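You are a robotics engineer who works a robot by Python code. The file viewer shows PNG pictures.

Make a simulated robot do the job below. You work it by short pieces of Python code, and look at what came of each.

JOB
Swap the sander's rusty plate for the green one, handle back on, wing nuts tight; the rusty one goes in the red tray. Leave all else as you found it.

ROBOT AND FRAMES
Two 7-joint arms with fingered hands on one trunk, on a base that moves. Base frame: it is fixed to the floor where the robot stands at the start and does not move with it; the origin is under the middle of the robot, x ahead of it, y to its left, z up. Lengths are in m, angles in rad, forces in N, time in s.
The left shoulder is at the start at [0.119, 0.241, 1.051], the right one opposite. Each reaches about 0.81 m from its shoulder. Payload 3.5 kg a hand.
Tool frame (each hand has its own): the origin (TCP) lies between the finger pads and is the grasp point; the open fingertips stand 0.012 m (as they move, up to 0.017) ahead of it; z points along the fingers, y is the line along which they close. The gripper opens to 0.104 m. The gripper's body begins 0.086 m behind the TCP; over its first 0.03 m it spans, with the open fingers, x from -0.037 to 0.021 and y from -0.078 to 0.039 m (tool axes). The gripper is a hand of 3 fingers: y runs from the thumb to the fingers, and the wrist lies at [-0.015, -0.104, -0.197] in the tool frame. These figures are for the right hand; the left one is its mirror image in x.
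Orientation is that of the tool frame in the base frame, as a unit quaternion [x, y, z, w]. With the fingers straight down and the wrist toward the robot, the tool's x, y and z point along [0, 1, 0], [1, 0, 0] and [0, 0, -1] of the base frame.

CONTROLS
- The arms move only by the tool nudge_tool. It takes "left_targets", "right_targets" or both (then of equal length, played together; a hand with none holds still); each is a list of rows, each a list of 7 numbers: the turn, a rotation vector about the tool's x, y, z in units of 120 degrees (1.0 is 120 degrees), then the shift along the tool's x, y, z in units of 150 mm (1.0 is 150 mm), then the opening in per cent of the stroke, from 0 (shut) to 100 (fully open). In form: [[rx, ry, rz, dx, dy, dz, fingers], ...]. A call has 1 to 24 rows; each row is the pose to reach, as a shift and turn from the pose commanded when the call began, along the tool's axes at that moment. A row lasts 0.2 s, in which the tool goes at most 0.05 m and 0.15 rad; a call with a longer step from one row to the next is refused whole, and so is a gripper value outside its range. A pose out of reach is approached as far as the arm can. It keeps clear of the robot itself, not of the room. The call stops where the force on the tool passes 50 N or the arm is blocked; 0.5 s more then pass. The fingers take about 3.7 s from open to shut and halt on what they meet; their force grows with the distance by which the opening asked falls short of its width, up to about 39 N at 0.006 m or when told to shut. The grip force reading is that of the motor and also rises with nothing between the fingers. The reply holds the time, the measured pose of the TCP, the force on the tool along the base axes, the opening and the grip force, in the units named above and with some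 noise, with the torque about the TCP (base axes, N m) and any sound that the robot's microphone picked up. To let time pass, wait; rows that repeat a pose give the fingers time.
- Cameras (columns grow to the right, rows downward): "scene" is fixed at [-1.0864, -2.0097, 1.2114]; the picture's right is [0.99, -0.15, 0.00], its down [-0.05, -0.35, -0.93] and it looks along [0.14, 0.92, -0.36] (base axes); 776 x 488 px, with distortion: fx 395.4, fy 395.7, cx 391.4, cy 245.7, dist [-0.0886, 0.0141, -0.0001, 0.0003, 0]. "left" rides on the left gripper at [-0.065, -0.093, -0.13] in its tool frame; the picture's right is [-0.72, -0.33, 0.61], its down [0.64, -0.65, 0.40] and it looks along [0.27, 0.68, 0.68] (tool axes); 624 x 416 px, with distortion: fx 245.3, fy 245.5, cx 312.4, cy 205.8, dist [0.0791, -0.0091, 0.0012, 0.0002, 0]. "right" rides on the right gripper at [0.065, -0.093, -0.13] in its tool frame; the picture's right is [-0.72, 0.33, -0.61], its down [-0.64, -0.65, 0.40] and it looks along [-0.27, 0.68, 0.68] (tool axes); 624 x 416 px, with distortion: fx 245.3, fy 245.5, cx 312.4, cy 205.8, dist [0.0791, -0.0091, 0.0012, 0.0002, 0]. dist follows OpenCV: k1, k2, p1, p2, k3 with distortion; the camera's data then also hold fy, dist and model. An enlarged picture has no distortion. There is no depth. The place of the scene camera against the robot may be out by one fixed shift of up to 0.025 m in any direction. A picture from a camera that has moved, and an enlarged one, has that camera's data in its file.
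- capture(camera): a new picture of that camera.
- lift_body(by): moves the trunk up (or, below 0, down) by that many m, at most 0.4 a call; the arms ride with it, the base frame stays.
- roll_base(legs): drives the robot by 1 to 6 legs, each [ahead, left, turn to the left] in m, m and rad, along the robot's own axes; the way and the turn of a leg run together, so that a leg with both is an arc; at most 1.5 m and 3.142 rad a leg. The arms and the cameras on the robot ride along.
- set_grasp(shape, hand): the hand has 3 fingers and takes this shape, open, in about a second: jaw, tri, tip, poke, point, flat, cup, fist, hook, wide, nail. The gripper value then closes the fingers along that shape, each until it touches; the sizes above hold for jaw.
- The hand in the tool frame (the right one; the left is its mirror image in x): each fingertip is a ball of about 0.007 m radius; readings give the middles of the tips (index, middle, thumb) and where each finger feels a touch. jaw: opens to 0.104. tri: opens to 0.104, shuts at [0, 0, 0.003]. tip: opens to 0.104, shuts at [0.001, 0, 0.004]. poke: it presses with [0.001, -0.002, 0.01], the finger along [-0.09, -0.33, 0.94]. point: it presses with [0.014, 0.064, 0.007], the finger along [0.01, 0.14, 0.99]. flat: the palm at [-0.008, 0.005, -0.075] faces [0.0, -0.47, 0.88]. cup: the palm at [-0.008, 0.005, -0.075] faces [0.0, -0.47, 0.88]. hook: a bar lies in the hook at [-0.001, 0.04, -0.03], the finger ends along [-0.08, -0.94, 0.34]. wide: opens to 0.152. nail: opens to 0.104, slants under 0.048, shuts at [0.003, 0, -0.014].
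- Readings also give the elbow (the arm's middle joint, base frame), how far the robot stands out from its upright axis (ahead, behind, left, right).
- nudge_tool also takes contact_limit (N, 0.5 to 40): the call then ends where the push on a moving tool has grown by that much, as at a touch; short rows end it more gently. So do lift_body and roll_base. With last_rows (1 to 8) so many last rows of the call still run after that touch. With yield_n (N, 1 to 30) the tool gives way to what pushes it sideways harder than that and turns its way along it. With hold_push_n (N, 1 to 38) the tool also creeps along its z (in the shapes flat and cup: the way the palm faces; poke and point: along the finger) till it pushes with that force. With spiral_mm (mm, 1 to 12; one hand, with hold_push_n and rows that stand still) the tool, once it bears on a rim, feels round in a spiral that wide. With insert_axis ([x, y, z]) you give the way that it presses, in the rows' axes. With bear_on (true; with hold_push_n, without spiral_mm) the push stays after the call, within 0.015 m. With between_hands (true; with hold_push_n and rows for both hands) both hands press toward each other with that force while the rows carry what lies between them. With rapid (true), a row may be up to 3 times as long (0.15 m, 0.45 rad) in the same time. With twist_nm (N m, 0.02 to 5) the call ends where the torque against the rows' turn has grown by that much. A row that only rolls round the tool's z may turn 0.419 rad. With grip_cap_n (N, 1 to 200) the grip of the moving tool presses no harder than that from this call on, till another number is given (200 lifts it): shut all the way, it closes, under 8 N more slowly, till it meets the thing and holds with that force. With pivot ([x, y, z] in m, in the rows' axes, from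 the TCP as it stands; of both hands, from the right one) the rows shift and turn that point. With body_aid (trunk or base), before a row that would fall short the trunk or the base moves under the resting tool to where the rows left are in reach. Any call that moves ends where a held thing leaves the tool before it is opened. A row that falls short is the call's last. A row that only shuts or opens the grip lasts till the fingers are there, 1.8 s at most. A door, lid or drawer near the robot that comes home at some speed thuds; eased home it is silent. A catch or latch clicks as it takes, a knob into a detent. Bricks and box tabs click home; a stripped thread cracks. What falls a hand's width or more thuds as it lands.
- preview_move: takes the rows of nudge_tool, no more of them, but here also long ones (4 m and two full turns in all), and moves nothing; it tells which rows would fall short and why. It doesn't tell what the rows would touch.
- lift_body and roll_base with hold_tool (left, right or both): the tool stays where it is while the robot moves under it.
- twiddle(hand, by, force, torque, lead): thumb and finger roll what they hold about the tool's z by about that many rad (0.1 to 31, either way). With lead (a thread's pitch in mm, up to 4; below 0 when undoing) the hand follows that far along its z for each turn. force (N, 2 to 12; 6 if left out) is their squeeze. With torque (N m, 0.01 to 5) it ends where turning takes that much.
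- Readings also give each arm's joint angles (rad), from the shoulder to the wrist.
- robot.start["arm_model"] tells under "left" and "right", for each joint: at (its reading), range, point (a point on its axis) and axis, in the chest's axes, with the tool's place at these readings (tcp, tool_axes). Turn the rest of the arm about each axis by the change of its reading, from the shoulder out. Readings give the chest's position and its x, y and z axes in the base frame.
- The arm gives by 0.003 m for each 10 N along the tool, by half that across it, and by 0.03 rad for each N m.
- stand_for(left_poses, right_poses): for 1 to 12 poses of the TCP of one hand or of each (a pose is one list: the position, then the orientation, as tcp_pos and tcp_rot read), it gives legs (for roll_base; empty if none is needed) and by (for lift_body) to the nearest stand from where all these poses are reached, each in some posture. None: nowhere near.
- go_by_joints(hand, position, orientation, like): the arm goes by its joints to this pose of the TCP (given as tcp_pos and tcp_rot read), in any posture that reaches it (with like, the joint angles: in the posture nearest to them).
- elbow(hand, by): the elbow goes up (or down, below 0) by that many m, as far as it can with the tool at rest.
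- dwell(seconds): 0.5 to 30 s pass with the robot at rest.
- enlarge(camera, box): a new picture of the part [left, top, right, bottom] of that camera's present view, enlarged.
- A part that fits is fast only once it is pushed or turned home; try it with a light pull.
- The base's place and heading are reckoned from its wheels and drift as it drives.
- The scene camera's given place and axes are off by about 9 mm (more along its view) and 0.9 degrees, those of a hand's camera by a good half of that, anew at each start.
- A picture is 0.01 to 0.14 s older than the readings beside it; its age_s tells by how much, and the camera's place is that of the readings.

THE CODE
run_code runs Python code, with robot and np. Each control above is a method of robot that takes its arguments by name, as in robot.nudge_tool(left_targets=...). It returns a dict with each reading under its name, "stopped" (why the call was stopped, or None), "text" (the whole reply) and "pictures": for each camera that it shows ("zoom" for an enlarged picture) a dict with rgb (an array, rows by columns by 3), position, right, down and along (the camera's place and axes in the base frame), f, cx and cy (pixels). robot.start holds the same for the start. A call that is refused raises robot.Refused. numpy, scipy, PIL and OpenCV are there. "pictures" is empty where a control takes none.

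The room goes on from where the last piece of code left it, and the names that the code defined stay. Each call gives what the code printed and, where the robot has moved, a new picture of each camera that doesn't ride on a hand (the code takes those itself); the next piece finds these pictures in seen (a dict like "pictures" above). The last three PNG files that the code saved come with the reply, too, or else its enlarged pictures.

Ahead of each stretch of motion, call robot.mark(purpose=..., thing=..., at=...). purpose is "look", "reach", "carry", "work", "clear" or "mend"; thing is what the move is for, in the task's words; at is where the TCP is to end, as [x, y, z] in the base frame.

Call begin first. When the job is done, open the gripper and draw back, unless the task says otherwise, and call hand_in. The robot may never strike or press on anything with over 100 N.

Request:
begin()

```text
The code runs in /workdir/runs/start0.
clock: 0.0
left_tcp_pos: [0.3556, 0.3946, 1.0852]
left_tcp_rot: [0.707, 0.707, 0.0, 0.001]
left_force: [0.5, -0.4, -0.3]
left_moment: [0.01, -0.03, 0.0]
left_gripper_width: 0.1036
left_grasp_force: 0.0
left_shape: jaw
left_fingertips: [[-0.0057, 0.0583, 0.0034], [0.0114, 0.0582, 0.004], [0.0007, -0.059, 0.0018]]
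left_joint angles: [1.477, 1.714, -0.232, 2.197, -1.278, 1.756, -2.543]
left_elbow: [0.094, 0.5379, 1.0942]
right_tcp_pos: [0.4882, 0.0391, 1.0798]
right_tcp_rot: [0.707, 0.707, 0.0, -0.001]
right_force: [0.4, -0.3, 1.0]
right_moment: [0.01, -0.04, -0.01]
right_gripper_width: 0.1037
right_grasp_force: 0.0
right_shape: jaw
right_fingertips: [[0.0061, 0.0587, 0.0032], [-0.0109, 0.0591, 0.0049], [0.0, -0.0595, 0.0027]]
right_joint angles: [2.295, 0.093, -1.274, 1.644, -1.759, 1.857, -1.644]
right_elbow: [0.3891, -0.2414, 1.1882]
trunk travel left (down, up): [-0.151, 0.603]
robot x, y, heading: [-0.0015, 0.0009, -0.002]
stands out: [0.564, 0.24, 0.609, 0.304]
chest position: [0.1005, -0.0003, 1.0573]
chest axes: [[0.9609, 0.0, -0.2769], [0.0, 1.0, 0.0], [0.2769, 0.0, 0.9609]]
at 0 s; pictures: scene
```

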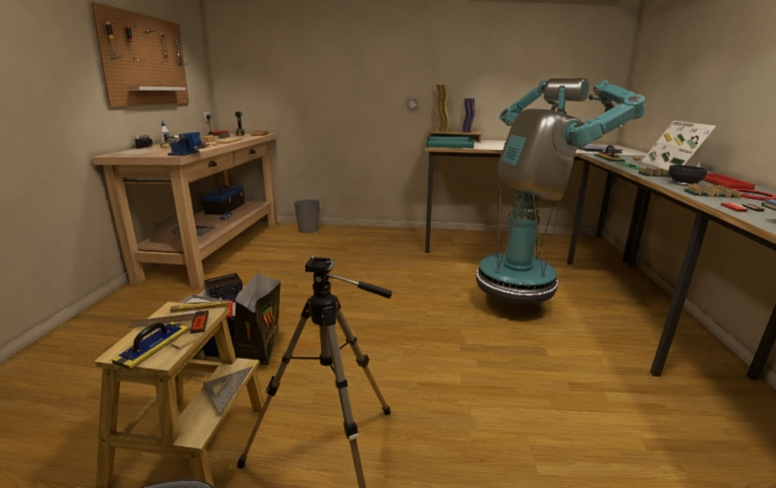

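```python
from PIL import Image
def save(p,name,scale=1):
    im=Image.fromarray(np.asarray(p['rgb']).astype(np.uint8))
    if scale!=1: im=im.resize((int(im.width*scale),int(im.height*scale)),Image.LANCZOS)
    im.save(name)
L0=robot.capture(camera='left'); R0=robot.capture(camera='right')
print(L0['text']); print(L0['pictures'].keys())
save(L0['pictures']['left'],'l.png',2); save(R0['pictures']['right'],'r.png',2)
z=robot.enlarge(camera='scene',box=[570,100,776,230])
save(z['pictures']['zoom'],'z.png')
print({k:v for k,v in z['pictures']['zoom'].items() if k!='rgb'})
print({k:v for k,v in L0['pictures']['left'].items() if k!='rgb'})
print(robot.start['arm_model'])
```

```text
taken
dict_keys(['left'])
{'position': array([-1.0864, -2.0097,  1.2114]), 'right': array([ 0.9888, -0.1493,  0.    ]), 'down': array([-0.0533, -0.3529, -0.9341]), 'along': array([ 0.1395,  0.9237, -0.3569]), 'f': 1272.5, 'cx': -585.2, 'cy': 526.9, 'age_s': 0.026}
{'position': array([0.263 , 0.3287, 1.217 ]), 'right': array([-0.326 , -0.7193, -0.6134]), 'down': array([-0.6528,  0.6407, -0.4042]), 'along': array([ 0.6838,  0.2687, -0.6785]), 'f': 245.3, 'cx': 312.4, 'cy': 205.8, 'fy': 245.5, 'dist': array([ 0.0791, -0.0091,  0.0012,  0.0002,  0.    ]), 'model': 'radial', 'age_s': 0.021}
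{'left': {'at': [1.47725, 1.71374, -0.23265, 2.19737, -1.27828, 1.75545, -2.54277], 'range': [[-1.15192, 2.96706], [-0.40143, 2.56563], [-2.56563, 2.56563], [0.03491, 2.51327], [-2.86234, 2.86234], [-2.00713, 2.00713], [-3.00197, 3.00197]], 'point': [[0.02, 0.1735, 0.0], [0.02, 0.2405, 0.0], [0.0072, 0.3301, 0.0012], [-0.0136, 0.54, 0.0312], [0.0188, 0.5142, 0.1152], [0.0833, 0.4094, 0.259], [0.1273, 0.4094, 0.226]], 'axis': [[0.0, -1.0, 0.0], [0.0934, 0.0, 0.9956], [0.1418, -0.9898, -0.0133], [0.9374, 0.1386, -0.3195], [-0.3408, 0.5538, -0.7597], [0.3388, 0.8261, 0.4502], [-0.7995, 0.0006, 0.6007]], 'slides': [False, False, False, False, False, False, False], 'tcp': [0.2383, 0.3942, 0.0984], 'tool_axes': [[0.0003, 1.0, -0.0006], [0.9609, -0.0001, 0.277], [0.277, -0.0007, -0.9609]]}, 'right': {'at': [2.29511, 0.09285, -1.27392, 1.6441, -1.75947, 1.8572, -1.64462], 'range': [[-1.15192, 2.96706], [-0.40143, 2.56563], [-2.56563, 2.56563], [0.03491, 2.51327], [-2.86234, 2.86234], [-2.00713, 2.00713], [-3.00197, 3.00197]], 'point': [[0.02, -0.1735, 0.0], [0.02, -0.2405, 0.0], [0.0875, -0.2489, 0.0597], [0.2412, -0.2411, 0.207], [0.2462, -0.1566, 0.2469], [0.2118, 0.0245, 0.2902], [0.2557, 0.0245, 0.2571]], 'axis': [[0.0, -1.0, 0.0], [0.6627, 0.0, -0.7489], [0.7457, -0.0927, 0.6598], [-0.654, -0.2913, 0.6982], [-0.1817, 0.9564, 0.2288], [-0.5987, 0.077, -0.7973], [0.7997, 0.0002, -0.6004]], 'slides': [False, False, False, False, False, False, False], 'tcp': [0.3668, 0.0397, 0.1297], 'tool_axes': [[0.0017, 1.0, 0.0027], [0.9608, -0.0024, 0.2773], [0.2773, 0.0021, -0.9608]]}}
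at 0 s; pictures: l.png, r.png, z.png
```

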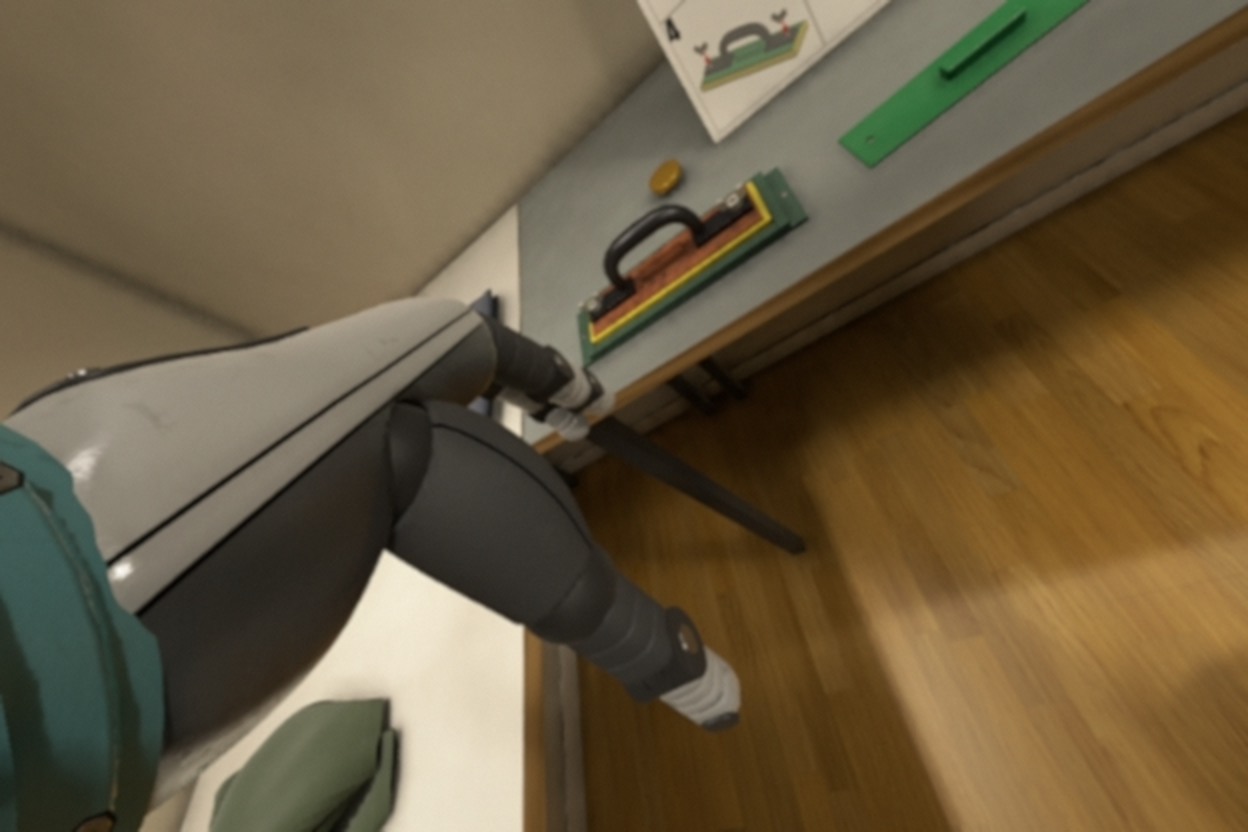

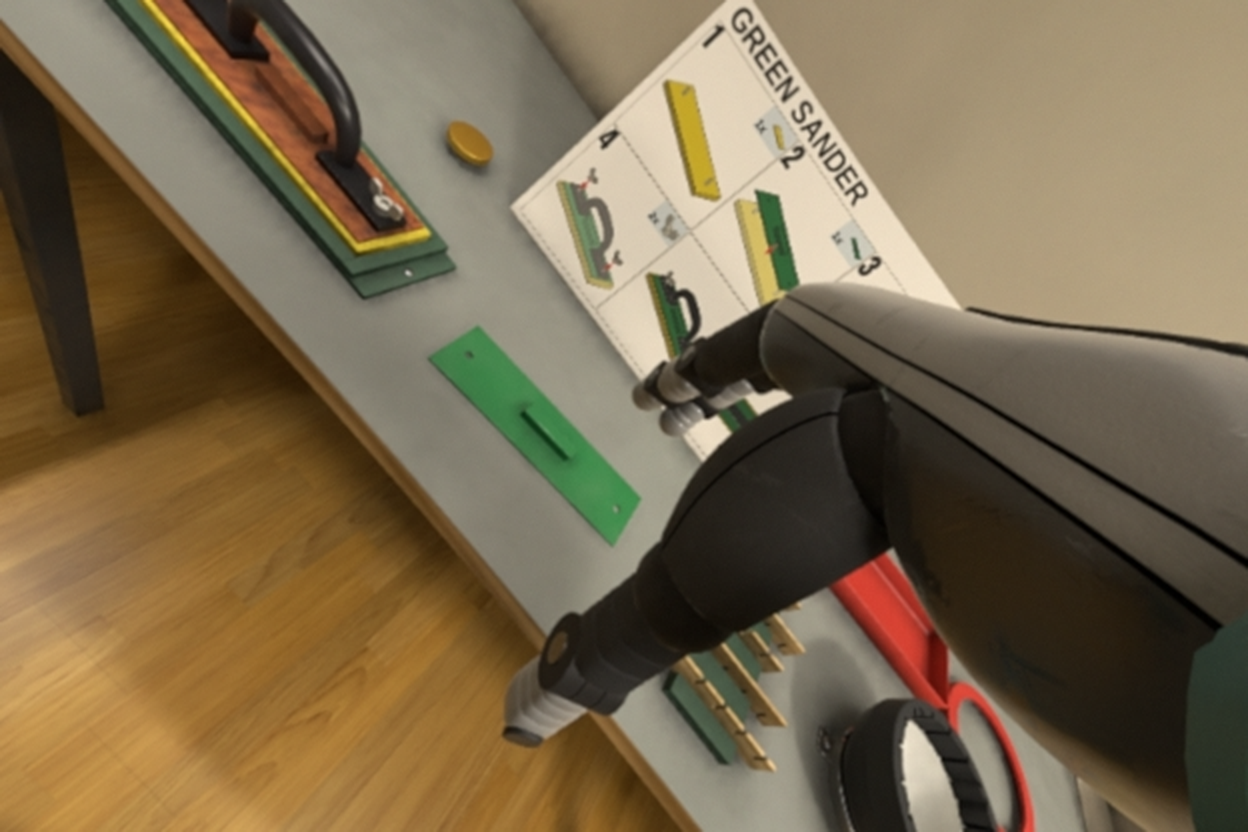

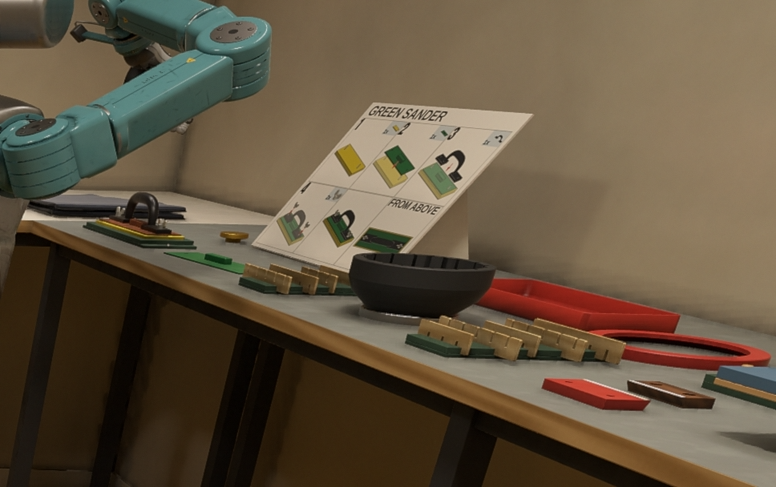

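```python
zr1=robot.enlarge(camera='right',box=[40,0,260,160])['pictures']['zoom']; save(zr1,'a.png',2)
zr2=robot.enlarge(camera='right',box=[240,0,500,220])['pictures']['zoom']; save(zr2,'b.png',2)
zl1=robot.enlarge(camera='left',box=[270,70,430,190])['pictures']['zoom']; save(zl1,'c.png',2)
for z in (zr1,zr2,zl1): print(z['rgb'].shape,{k:v for k,v in z.items() if k!='rgb'})
```

```text
(414, 624, 3) {'position': array([0.3957, 0.1032, 1.21  ]), 'right': array([ 0.3239, -0.7215,  0.612 ]), 'down': array([-0.6538, -0.6383, -0.4065]), 'along': array([ 0.6838, -0.2684, -0.6784]), 'f': 661.0, 'cx': 720.8, 'cy': 529.3, 'age_s': 0.025}
(414, 624, 3) {'position': array([0.3957, 0.1032, 1.21  ]), 'right': array([ 0.3239, -0.7215,  0.612 ]), 'down': array([-0.6538, -0.6383, -0.4065]), 'along': array([ 0.6838, -0.2684, -0.6784]), 'f': 482.6, 'cx': 205.3, 'cy': 386.1, 'age_s': 0.025}
(414, 624, 3) {'position': array([0.263 , 0.3287, 1.217 ]), 'right': array([-0.326 , -0.7193, -0.6134]), 'down': array([-0.6528,  0.6407, -0.4042]), 'along': array([ 0.6838,  0.2687, -0.6785]), 'f': 866.0, 'cx': 182.6, 'cy': 468.7, 'age_s': 0.021}
at 0 s; pictures: a.png, b.png, c.png
```

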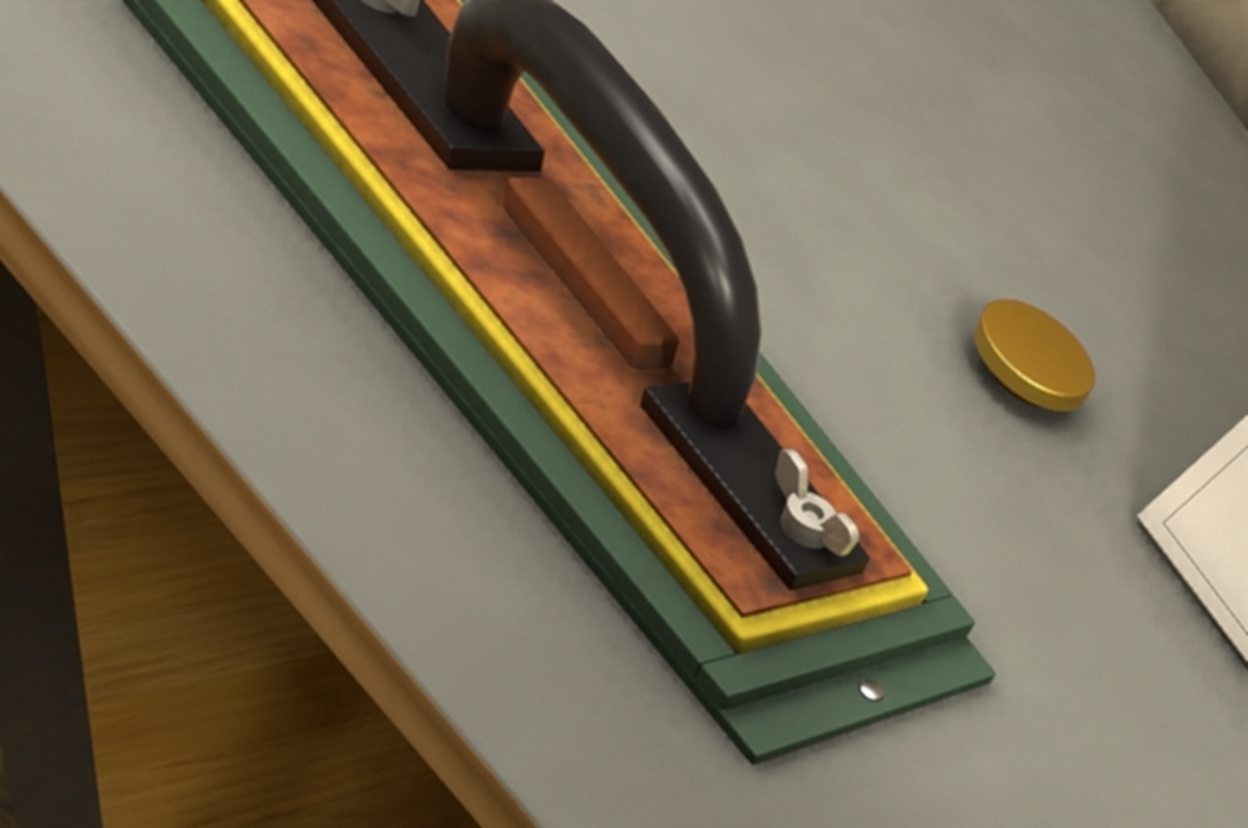

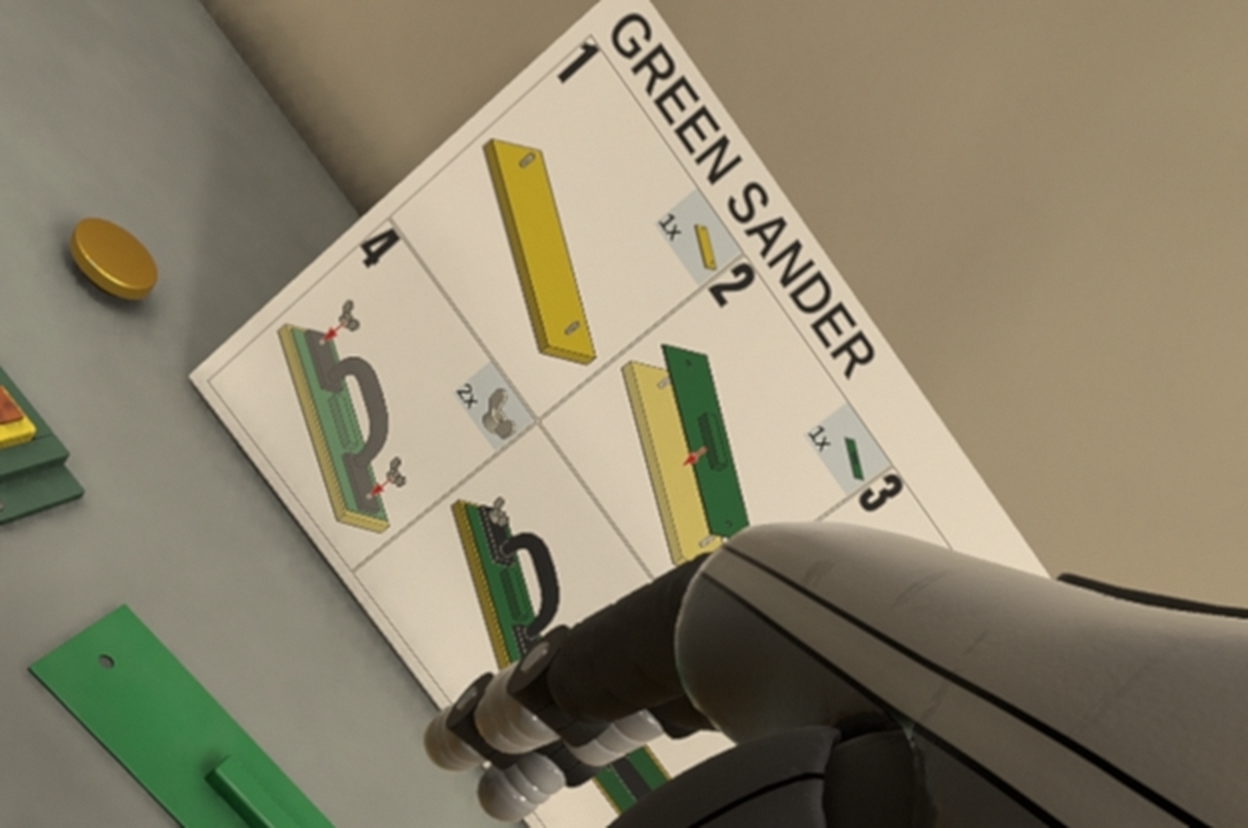

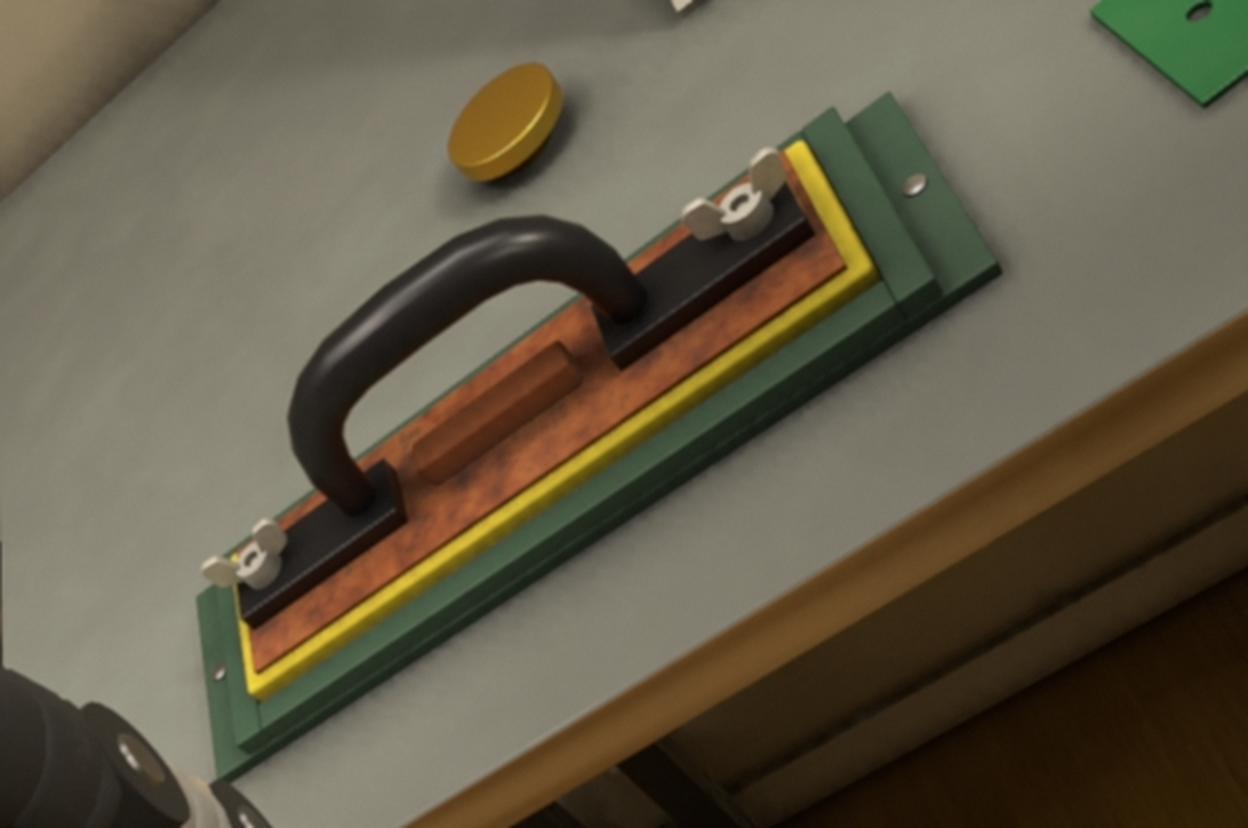

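```python
import cv2
from scipy.spatial.transform import Rotation as Rot
def ray(p,u,v):
    if 'dist' in p and p.get('dist') is not None:
        K=np.array([[p['f'],0,p['cx']],[0,p.get('fy',p['f']),p['cy']],[0,0,1]])
        x,y=cv2.undistortPoints(np.array([[[u,v]]],float),K,np.array(p['dist'],float))[0,0]
    else:
        x=(u-p['cx'])/p['f']; y=(v-p['cy'])/p['f']
    d=np.array(p['along'])+x*np.array(p['right'])+y*np.array(p['down'])
    return np.array(p['position'],float), d/np.linalg.norm(d)
def ray2(p,u,v,s=2): return ray(p,(u+0.5)/s-0.5,(v+0.5)/s-0.5)
def tri(*rays):
    A=np.zeros((3,3));b=np.zeros(3)
    for o,d in rays:
        M=np.eye(3)-np.outer(d,d);A+=M;b+=M@o
    X=np.linalg.solve(A,b)
    e=[np.linalg.norm(np.cross(X-o,d)) for o,d in rays]
    return X,np.array(e)
def onz(r,z):
    o,d=r; return o+d*(z-o[2])/d[2]
def proj(p,X):
    v=np.array(X)-p['position']; x=v@p['right']/(v@p['along']); y=v@p['down']/(v@p['along'])
    if 'dist' in p and p.get('dist') is not None:
        k1,k2,p1,p2,k3=p['dist']; r2=x*x+y*y; k=1+k1*r2+k2*r2*r2+k3*r2**3
        x,y=x*k+2*p1*x*y+p2*(r2+2*x*x), y*k+p1*(r2+2*y*y)+2*p2*x*y
    return np.array([p['cx']+p['f']*x,p['cy']+p.get('fy',p['f'])*y])
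np.set_printoptions(precision=4,suppress=True,linewidth=150)
pairs={'nutR':((812,511),(739,203)),'screwR':((872,690),(914,185)),'jig_nearR':((755,757),(999,265)),'jig_farR':((993,676),(890,93)),
'plate_nearR':((744,613),(846,266)),'foot_nearR':((794,573),(811,220)),'footR_in_near':((645,391),(614,354)),'footL_in_near':((452,151),(403,507)),'disc':((1036,349),(503,114))}
for k,(a,b) in pairs.items():
    print(k,*tri(ray2(zr1,*a),ray2(zl1,*b)))
print('gp hole',*tri(ray2(zr2,106,661),ray2(zl1,1199,11)))
print('gp corner',*tri(ray2(zr2,29,667),ray2(zl1,1204,103)))
zr3=robot.enlarge(camera='right',box=[145,70,249,139])['pictures']['zoom']; save(zr3,'a.png',2)
zl2=robot.enlarge(camera='left',box=[310,70,414,139])['pictures']['zoom']; save(zl2,'b.png',2)
zs1=robot.enlarge(camera='scene',box=[585,135,655,179])['pictures']['zoom']; save(zs1,'c.png',2)
```

```text
nutR [0.7286 0.2449 0.8799] [0.0025 0.0025]
screwR [0.7183 0.2019 0.8463] [0.003 0.003]
jig_nearR [0.6674 0.2068 0.845 ] [0.0028 0.0028]
jig_farR [0.7638 0.1819 0.8436] [0.0032 0.0032]
plate_nearR [0.6931 0.2364 0.8628] [0.0023 0.0023]
foot_nearR [0.7097 0.2347 0.872 ] [0.0016 0.0016]
footR_in_near [0.7261 0.3005 0.8736] [0.0025 0.0025]
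footL_in_near [0.7457 0.3823 0.8751] [0.0016 0.0016]
disc [0.9085 0.2658 0.8578] [0.0025 0.0025]
gp hole [0.6935 0.1197 0.841 ] [0.0033 0.0033]
gp corner [0.6631 0.1414 0.8416] [0.0033 0.0033]
at 0 s; pictures: a.png, b.png, c.png
```

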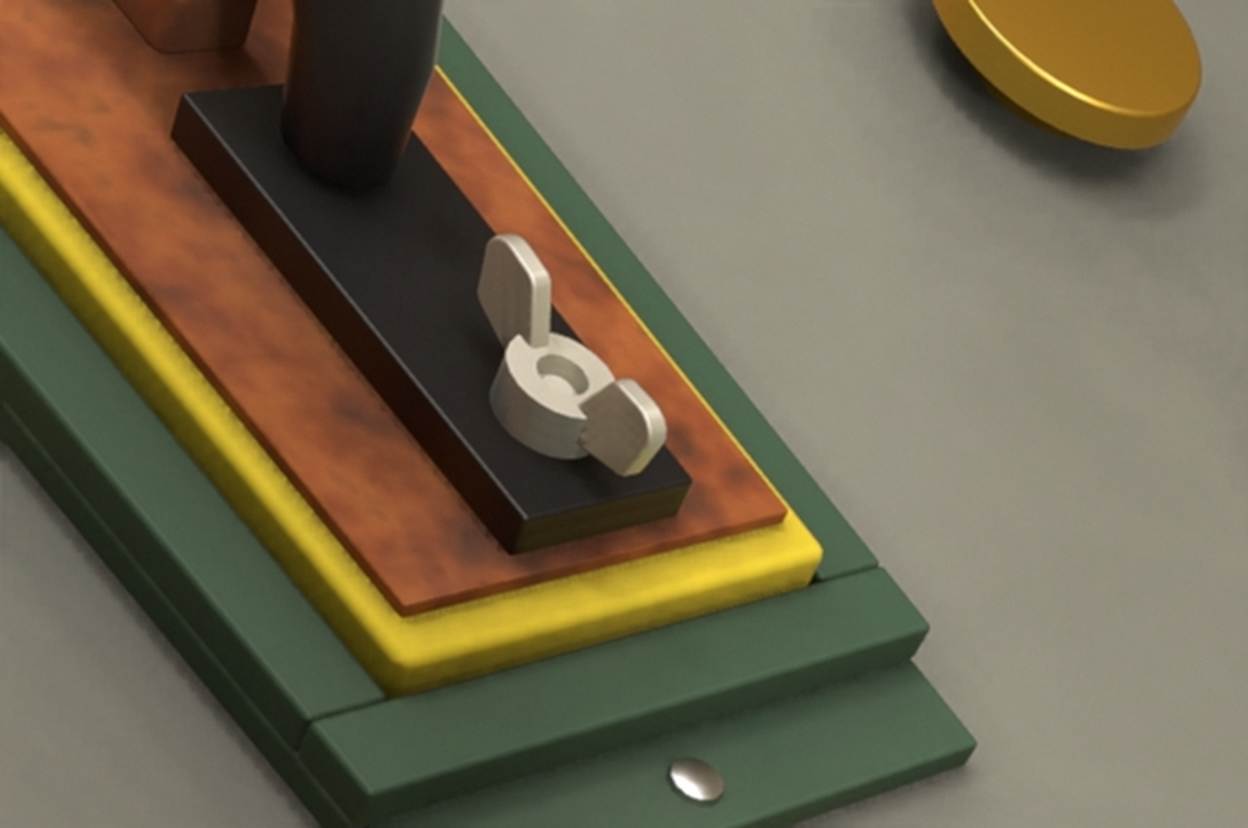

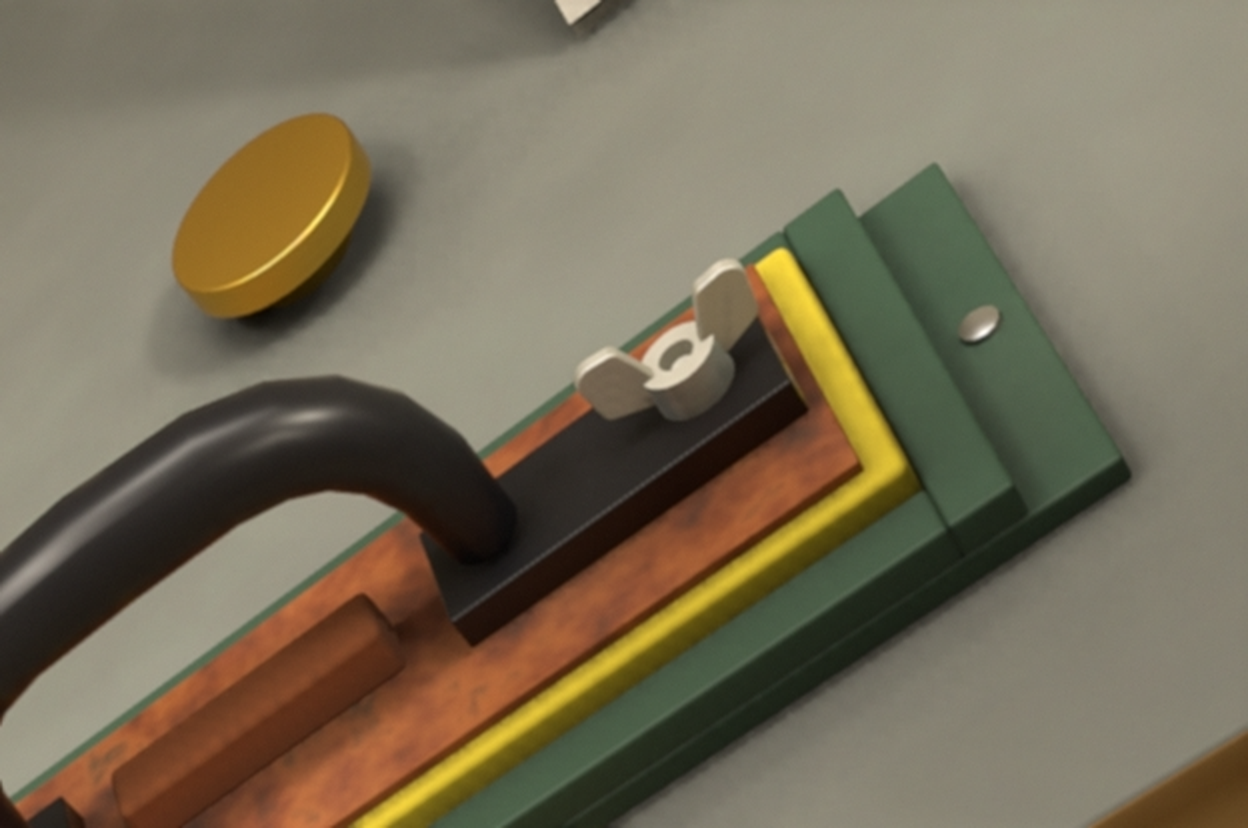

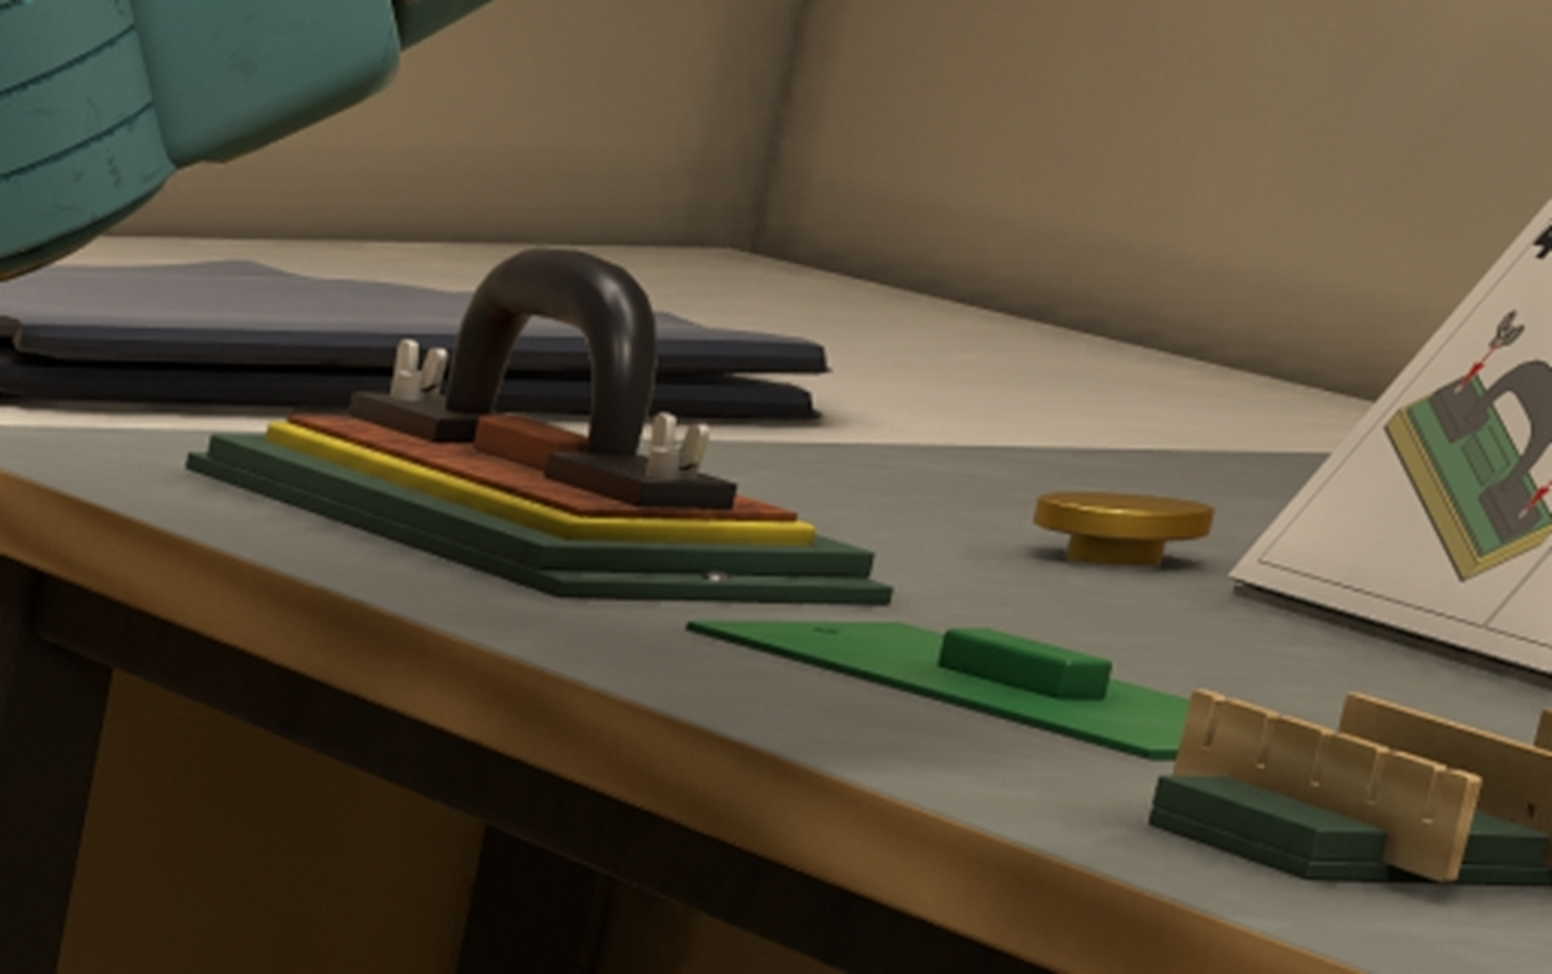

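```python
zs2=robot.enlarge(camera='scene',box=[655,150,776,226])['pictures']['zoom']; save(zs2,'a.png',2)
def projN(p,X):
    v=X-p['position']; w=v@p['along']; x=v@p['right']/w; y=v@p['down']/w
    r2=x*x+y*y
    if 'dist' in p and p.get('dist') is not None:
        k1,k2,p1,p2,k3=p['dist'];  k=1+k1*r2+k2*r2*r2+k3*r2**3
        x,y=x*k+2*p1*x*y+p2*(r2+2*x*x), y*k+p1*(r2+2*y*y)+2*p2*x*y
    u=p['cx']+p['f']*x; vv=p['cy']+p.get('fy',p['f'])*y
    bad=(w<=0)|(r2>3.5); u[bad]=-10; vv[bad]=-10
    return u,vv
def ortho(p,z,xr,yr,res,grid=None):
    xs=np.arange(xr[1],xr[0],-res); ys=np.arange(yr[1],yr[0],-res)
    X,Y=np.meshgrid(xs,ys,indexing='ij')
    u,v=projN(p,np.stack([X,Y,np.full_like(X,z)],-1))
    im=cv2.remap(np.asarray(p['rgb']).astype(np.uint8),u.astype(np.float32),v.astype(np.float32),cv2.INTER_CUBIC)
    if grid:
        ov=im.copy()
        for x in np.arange(np.ceil(xr[0]/grid)*grid,xr[1],grid):
            r=int(round((xr[1]-x)/res)); cv2.line(ov,(0,r),(im.shape[1],r),(0,255,255),1)
        for y in np.arange(np.ceil(yr[0]/grid)*grid,yr[1],grid):
            c=int(round((yr[1]-y)/res)); cv2.line(ov,(c,0),(c,im.shape[0]),(0,255,255),1)
        im=cv2.addWeighted(im,0.7,ov,0.3,0)
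        for x in np.arange(np.ceil(xr[0]/grid)*grid,xr[1],grid):
            r=int(round((xr[1]-x)/res)); cv2.putText(im,'%.3f'%x,(2,r-2),0,0.4,(255,255,0),1)
        for y in np.arange(np.ceil(yr[0]/grid)*grid,yr[1],grid):
            c=int(round((yr[1]-y)/res)); cv2.putText(im,'%.3f'%y,(c+2,12),0,0.4,(255,255,0),1)
    return im
Image.fromarray(ortho(R0['pictures']['right'],0.84,(0.5,1.25),(-0.9,0.7),0.001,0.1)).save('b.png')
Image.fromarray(ortho(L0['pictures']['left'],0.84,(-0.1,1.25),(-0.3,1.3),0.0012,0.1)).save('c.png')
```

```text
at 0 s; pictures: a.png, b.png, c.png
```

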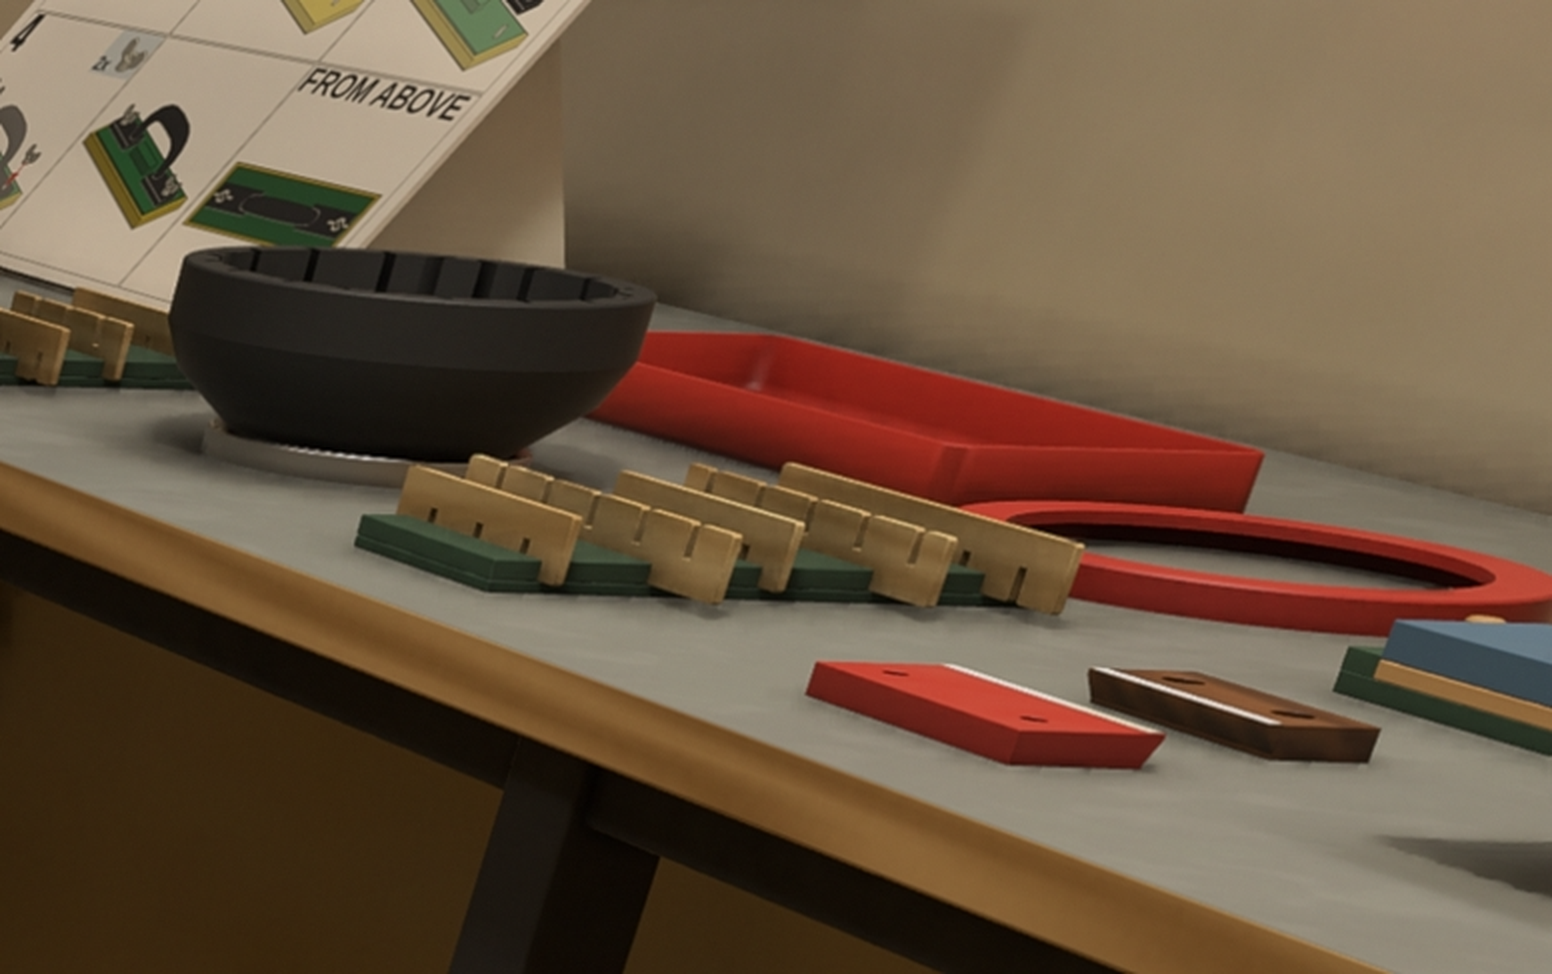

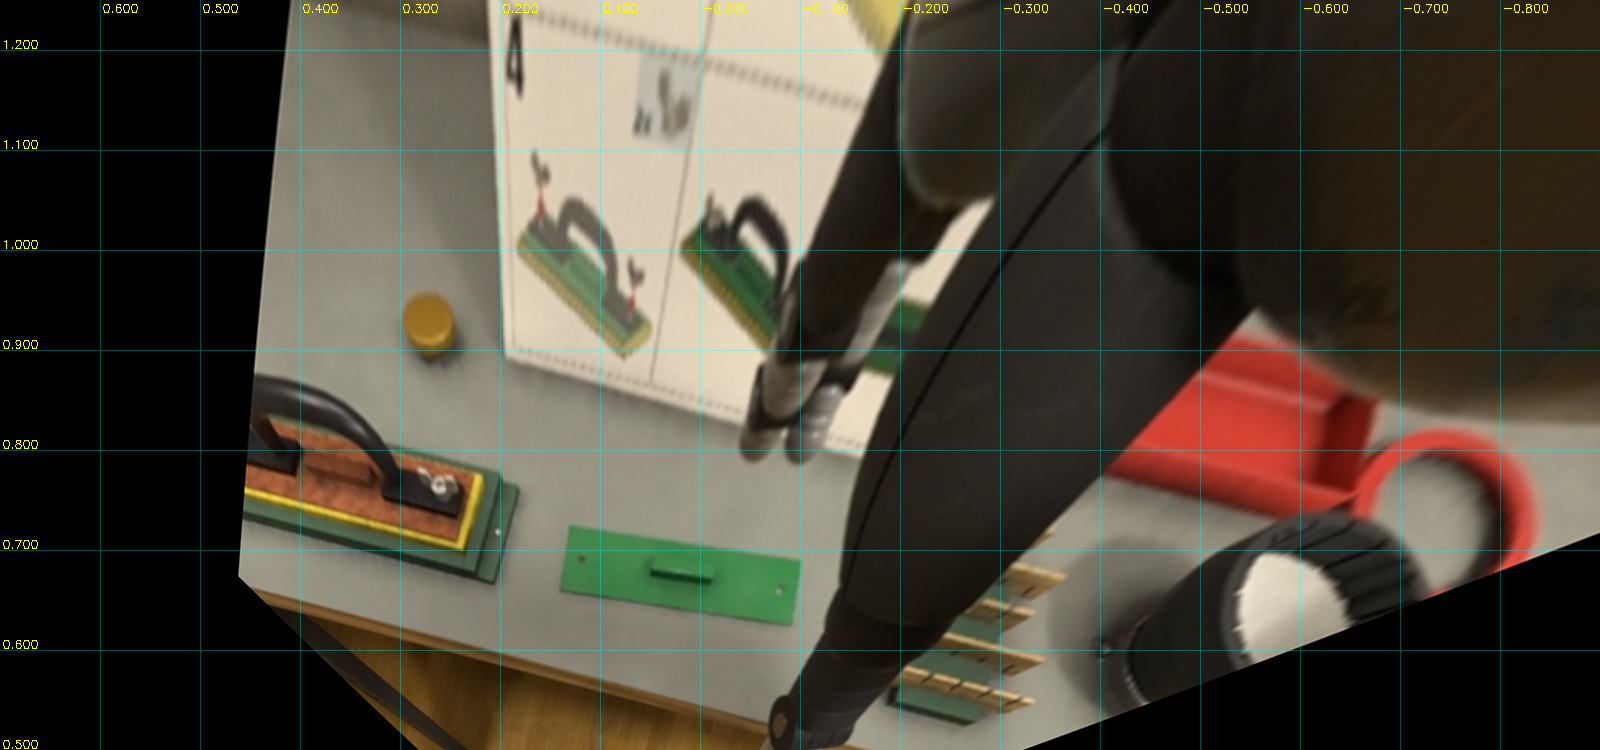

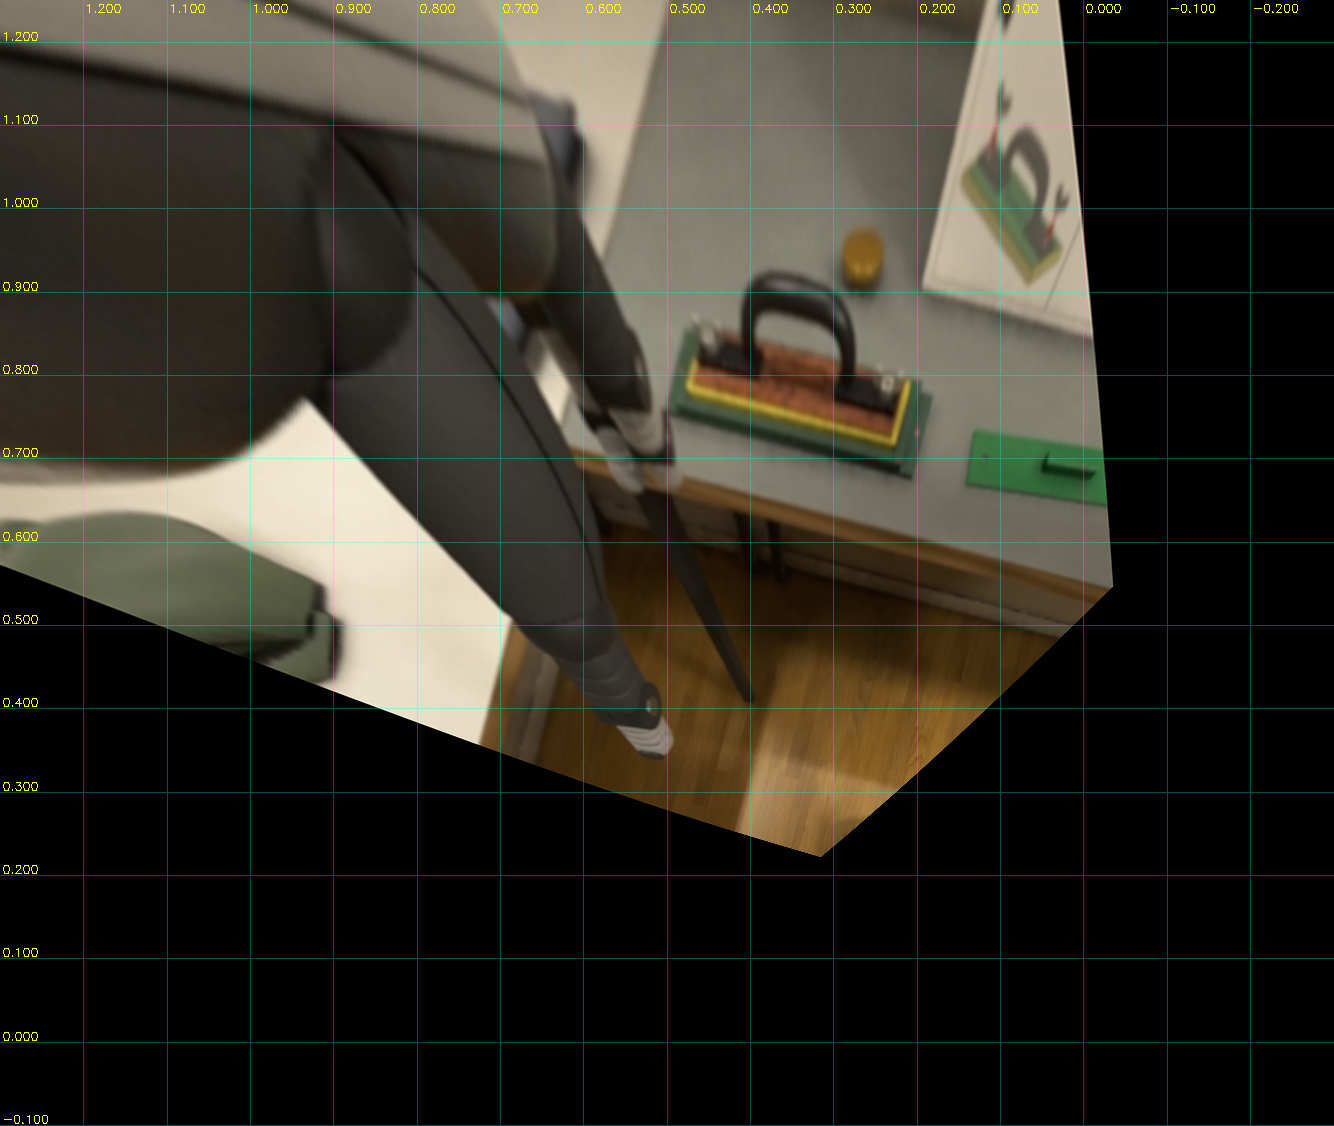

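```python
print(zr3['f'],zl2['f'])
pairs={'hubtop':((562,375),(679,356)),'wingRtop':((632,381),(729,263)),'wingLtop':((508,238),(604,351)),'wingRlow':((632,473),(757,318)),'wingLlow':((479,293),(604,418)),
'footnearR':((525,517),(793,378)),'footnearRbot':((514,553),(807,410)),'platenearR':((403,610),(859,463)),'footin':((183,94),(453,621)),'screw':((697,779),(979,324))}
for k,(a,b) in pairs.items():
    print(k,*tri(ray2(zr3,*a),ray2(zl2,*b)))
def oz(p,u,v,z): return onz(ray2(p,u,v),z)
print('foot',oz(zr3,525,517,0.872),oz(zr3,691,482,0.872),oz(zr3,183,94,0.872))
d=(np.array([0.7286,0.2449,0.88])-zr3['position'])@zr3['along']; print('mm/px',d/zr3['f']/2*1000)
print('nutL',oz(zl1,250,557,0.88),oz(zl1,739,203,0.88))
AM=robot.start['arm_model']
def fk(side,q):
    m=AM[side]; R=np.eye(3); t=np.zeros(3); pts=[];axs=[]
    for i in range(7):
        a=np.array(m['axis'][i]); a=a/np.linalg.norm(a); p=np.array(m['point'][i])
        pts.append(R@p+t); axs.append(R@a)
        Ri=Rot.from_rotvec(a*(q[i]-m['at'][i])).as_matrix()
        t=R@(p-Ri@p)+t; R=R@Ri
    return R@np.array(m['tcp'])+t, R@np.array(m['tool_axes']).T, np.array(pts),np.array(axs)
for s in('left','right'):
    p,R,pts,axs=fk(s,np.zeros(7)); print(s,p,'\n',R,'\n',pts,'\n',axs)
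print(robot.start.keys())
```

```text
1496.0 1497.4
hubtop [0.7285 0.2446 0.8797] [0.0021 0.0021]
wingRtop [0.7193 0.2322 0.8948] [0.0005 0.0005]
wingLtop [0.7241 0.2553 0.8956] [0.0012 0.0012]
wingRlow [0.7276 0.2308 0.8749] [0.0019 0.0019]
wingLlow [0.7317 0.2599 0.8785] [0.0026 0.0026]
footnearR [0.7107 0.2344 0.8725] [0.0023 0.0023]
footnearRbot [0.7127 0.2347 0.8635] [0.0025 0.0025]
platenearR [0.6924 0.2363 0.8631] [0.0028 0.0028]
footin [0.7279 0.3018 0.8728] [0.0022 0.0022]
screw [0.7183 0.2018 0.8463] [0.0028 0.0028]
foot [0.7082 0.2331 0.872 ] [0.7345 0.2255 0.872 ] [0.7258 0.3006 0.872 ]
mm/px 0.1381940975935829
nutL [0.7846 0.4367 0.88  ] [0.7325 0.2453 0.88  ]
left [-0.0154  0.2253 -0.8004] 
 [[ 0.      0.7986 -0.6019]
 [ 1.      0.      0.    ]
 [ 0.     -0.6019 -0.7986]] 
 [[ 0.02    0.1735  0.    ]
 [ 0.02    0.2405  0.    ]
 [ 0.02    0.2405 -0.0905]
 [ 0.0487  0.2404 -0.3016]
 [ 0.02    0.2405 -0.3908]
 [ 0.02    0.2405 -0.58  ]
 [ 0.02    0.2404 -0.635 ]] 
 [[ 0.     -1.      0.    ]
 [ 1.      0.      0.    ]
 [-0.      0.      1.    ]
 [ 0.     -1.      0.    ]
 [-0.      0.      1.    ]
 [-0.0001 -1.      0.    ]
 [ 0.     -0.      1.    ]]
right [-0.0153 -0.2256 -0.8003] 
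 [[-0.      0.7986 -0.6019]
 [ 1.      0.0001  0.0001]
 [ 0.0002 -0.6019 -0.7986]] 
 [[ 0.02   -0.1735  0.    ]
 [ 0.02   -0.2405  0.    ]
 [ 0.02   -0.2405 -0.0905]
 [ 0.0488 -0.2406 -0.3016]
 [ 0.0199 -0.2405 -0.3906]
 [ 0.02   -0.2405 -0.58  ]
 [ 0.02   -0.2407 -0.635 ]] 
 [[ 0.     -1.      0.    ]
 [-1.      0.     -0.0001]
 [ 0.      0.     -1.    ]
 [-0.     -1.     -0.    ]
 [-0.      0.     -1.    ]
 [-0.     -1.     -0.    ]
 [-0.      0.0001 -1.    ]]
dict_keys(['stopped', 'text', 'clock', 'left_tcp_pos', 'left_tcp_rot', 'left_force', 'left_moment', 'left_gripper_width', 'left_grasp_force', 'left_shape', 'left_fingertips', 'left_joint angles', 'left_elbow', 'right_tcp_pos', 'right_tcp_rot', 'right_force', 'right_moment', 'right_gripper_width', 'right_grasp_force', 'right_shape', 'right_fingertips', 'right_joint angles', 'right_elbow', 'trunk travel left (down, up)', 'robot x, y, heading', 'stands out', 'chest position', 'chest axes', 'pictures', 'arm_model'])
at 0 s; pictures: none, as the robot has not moved
```

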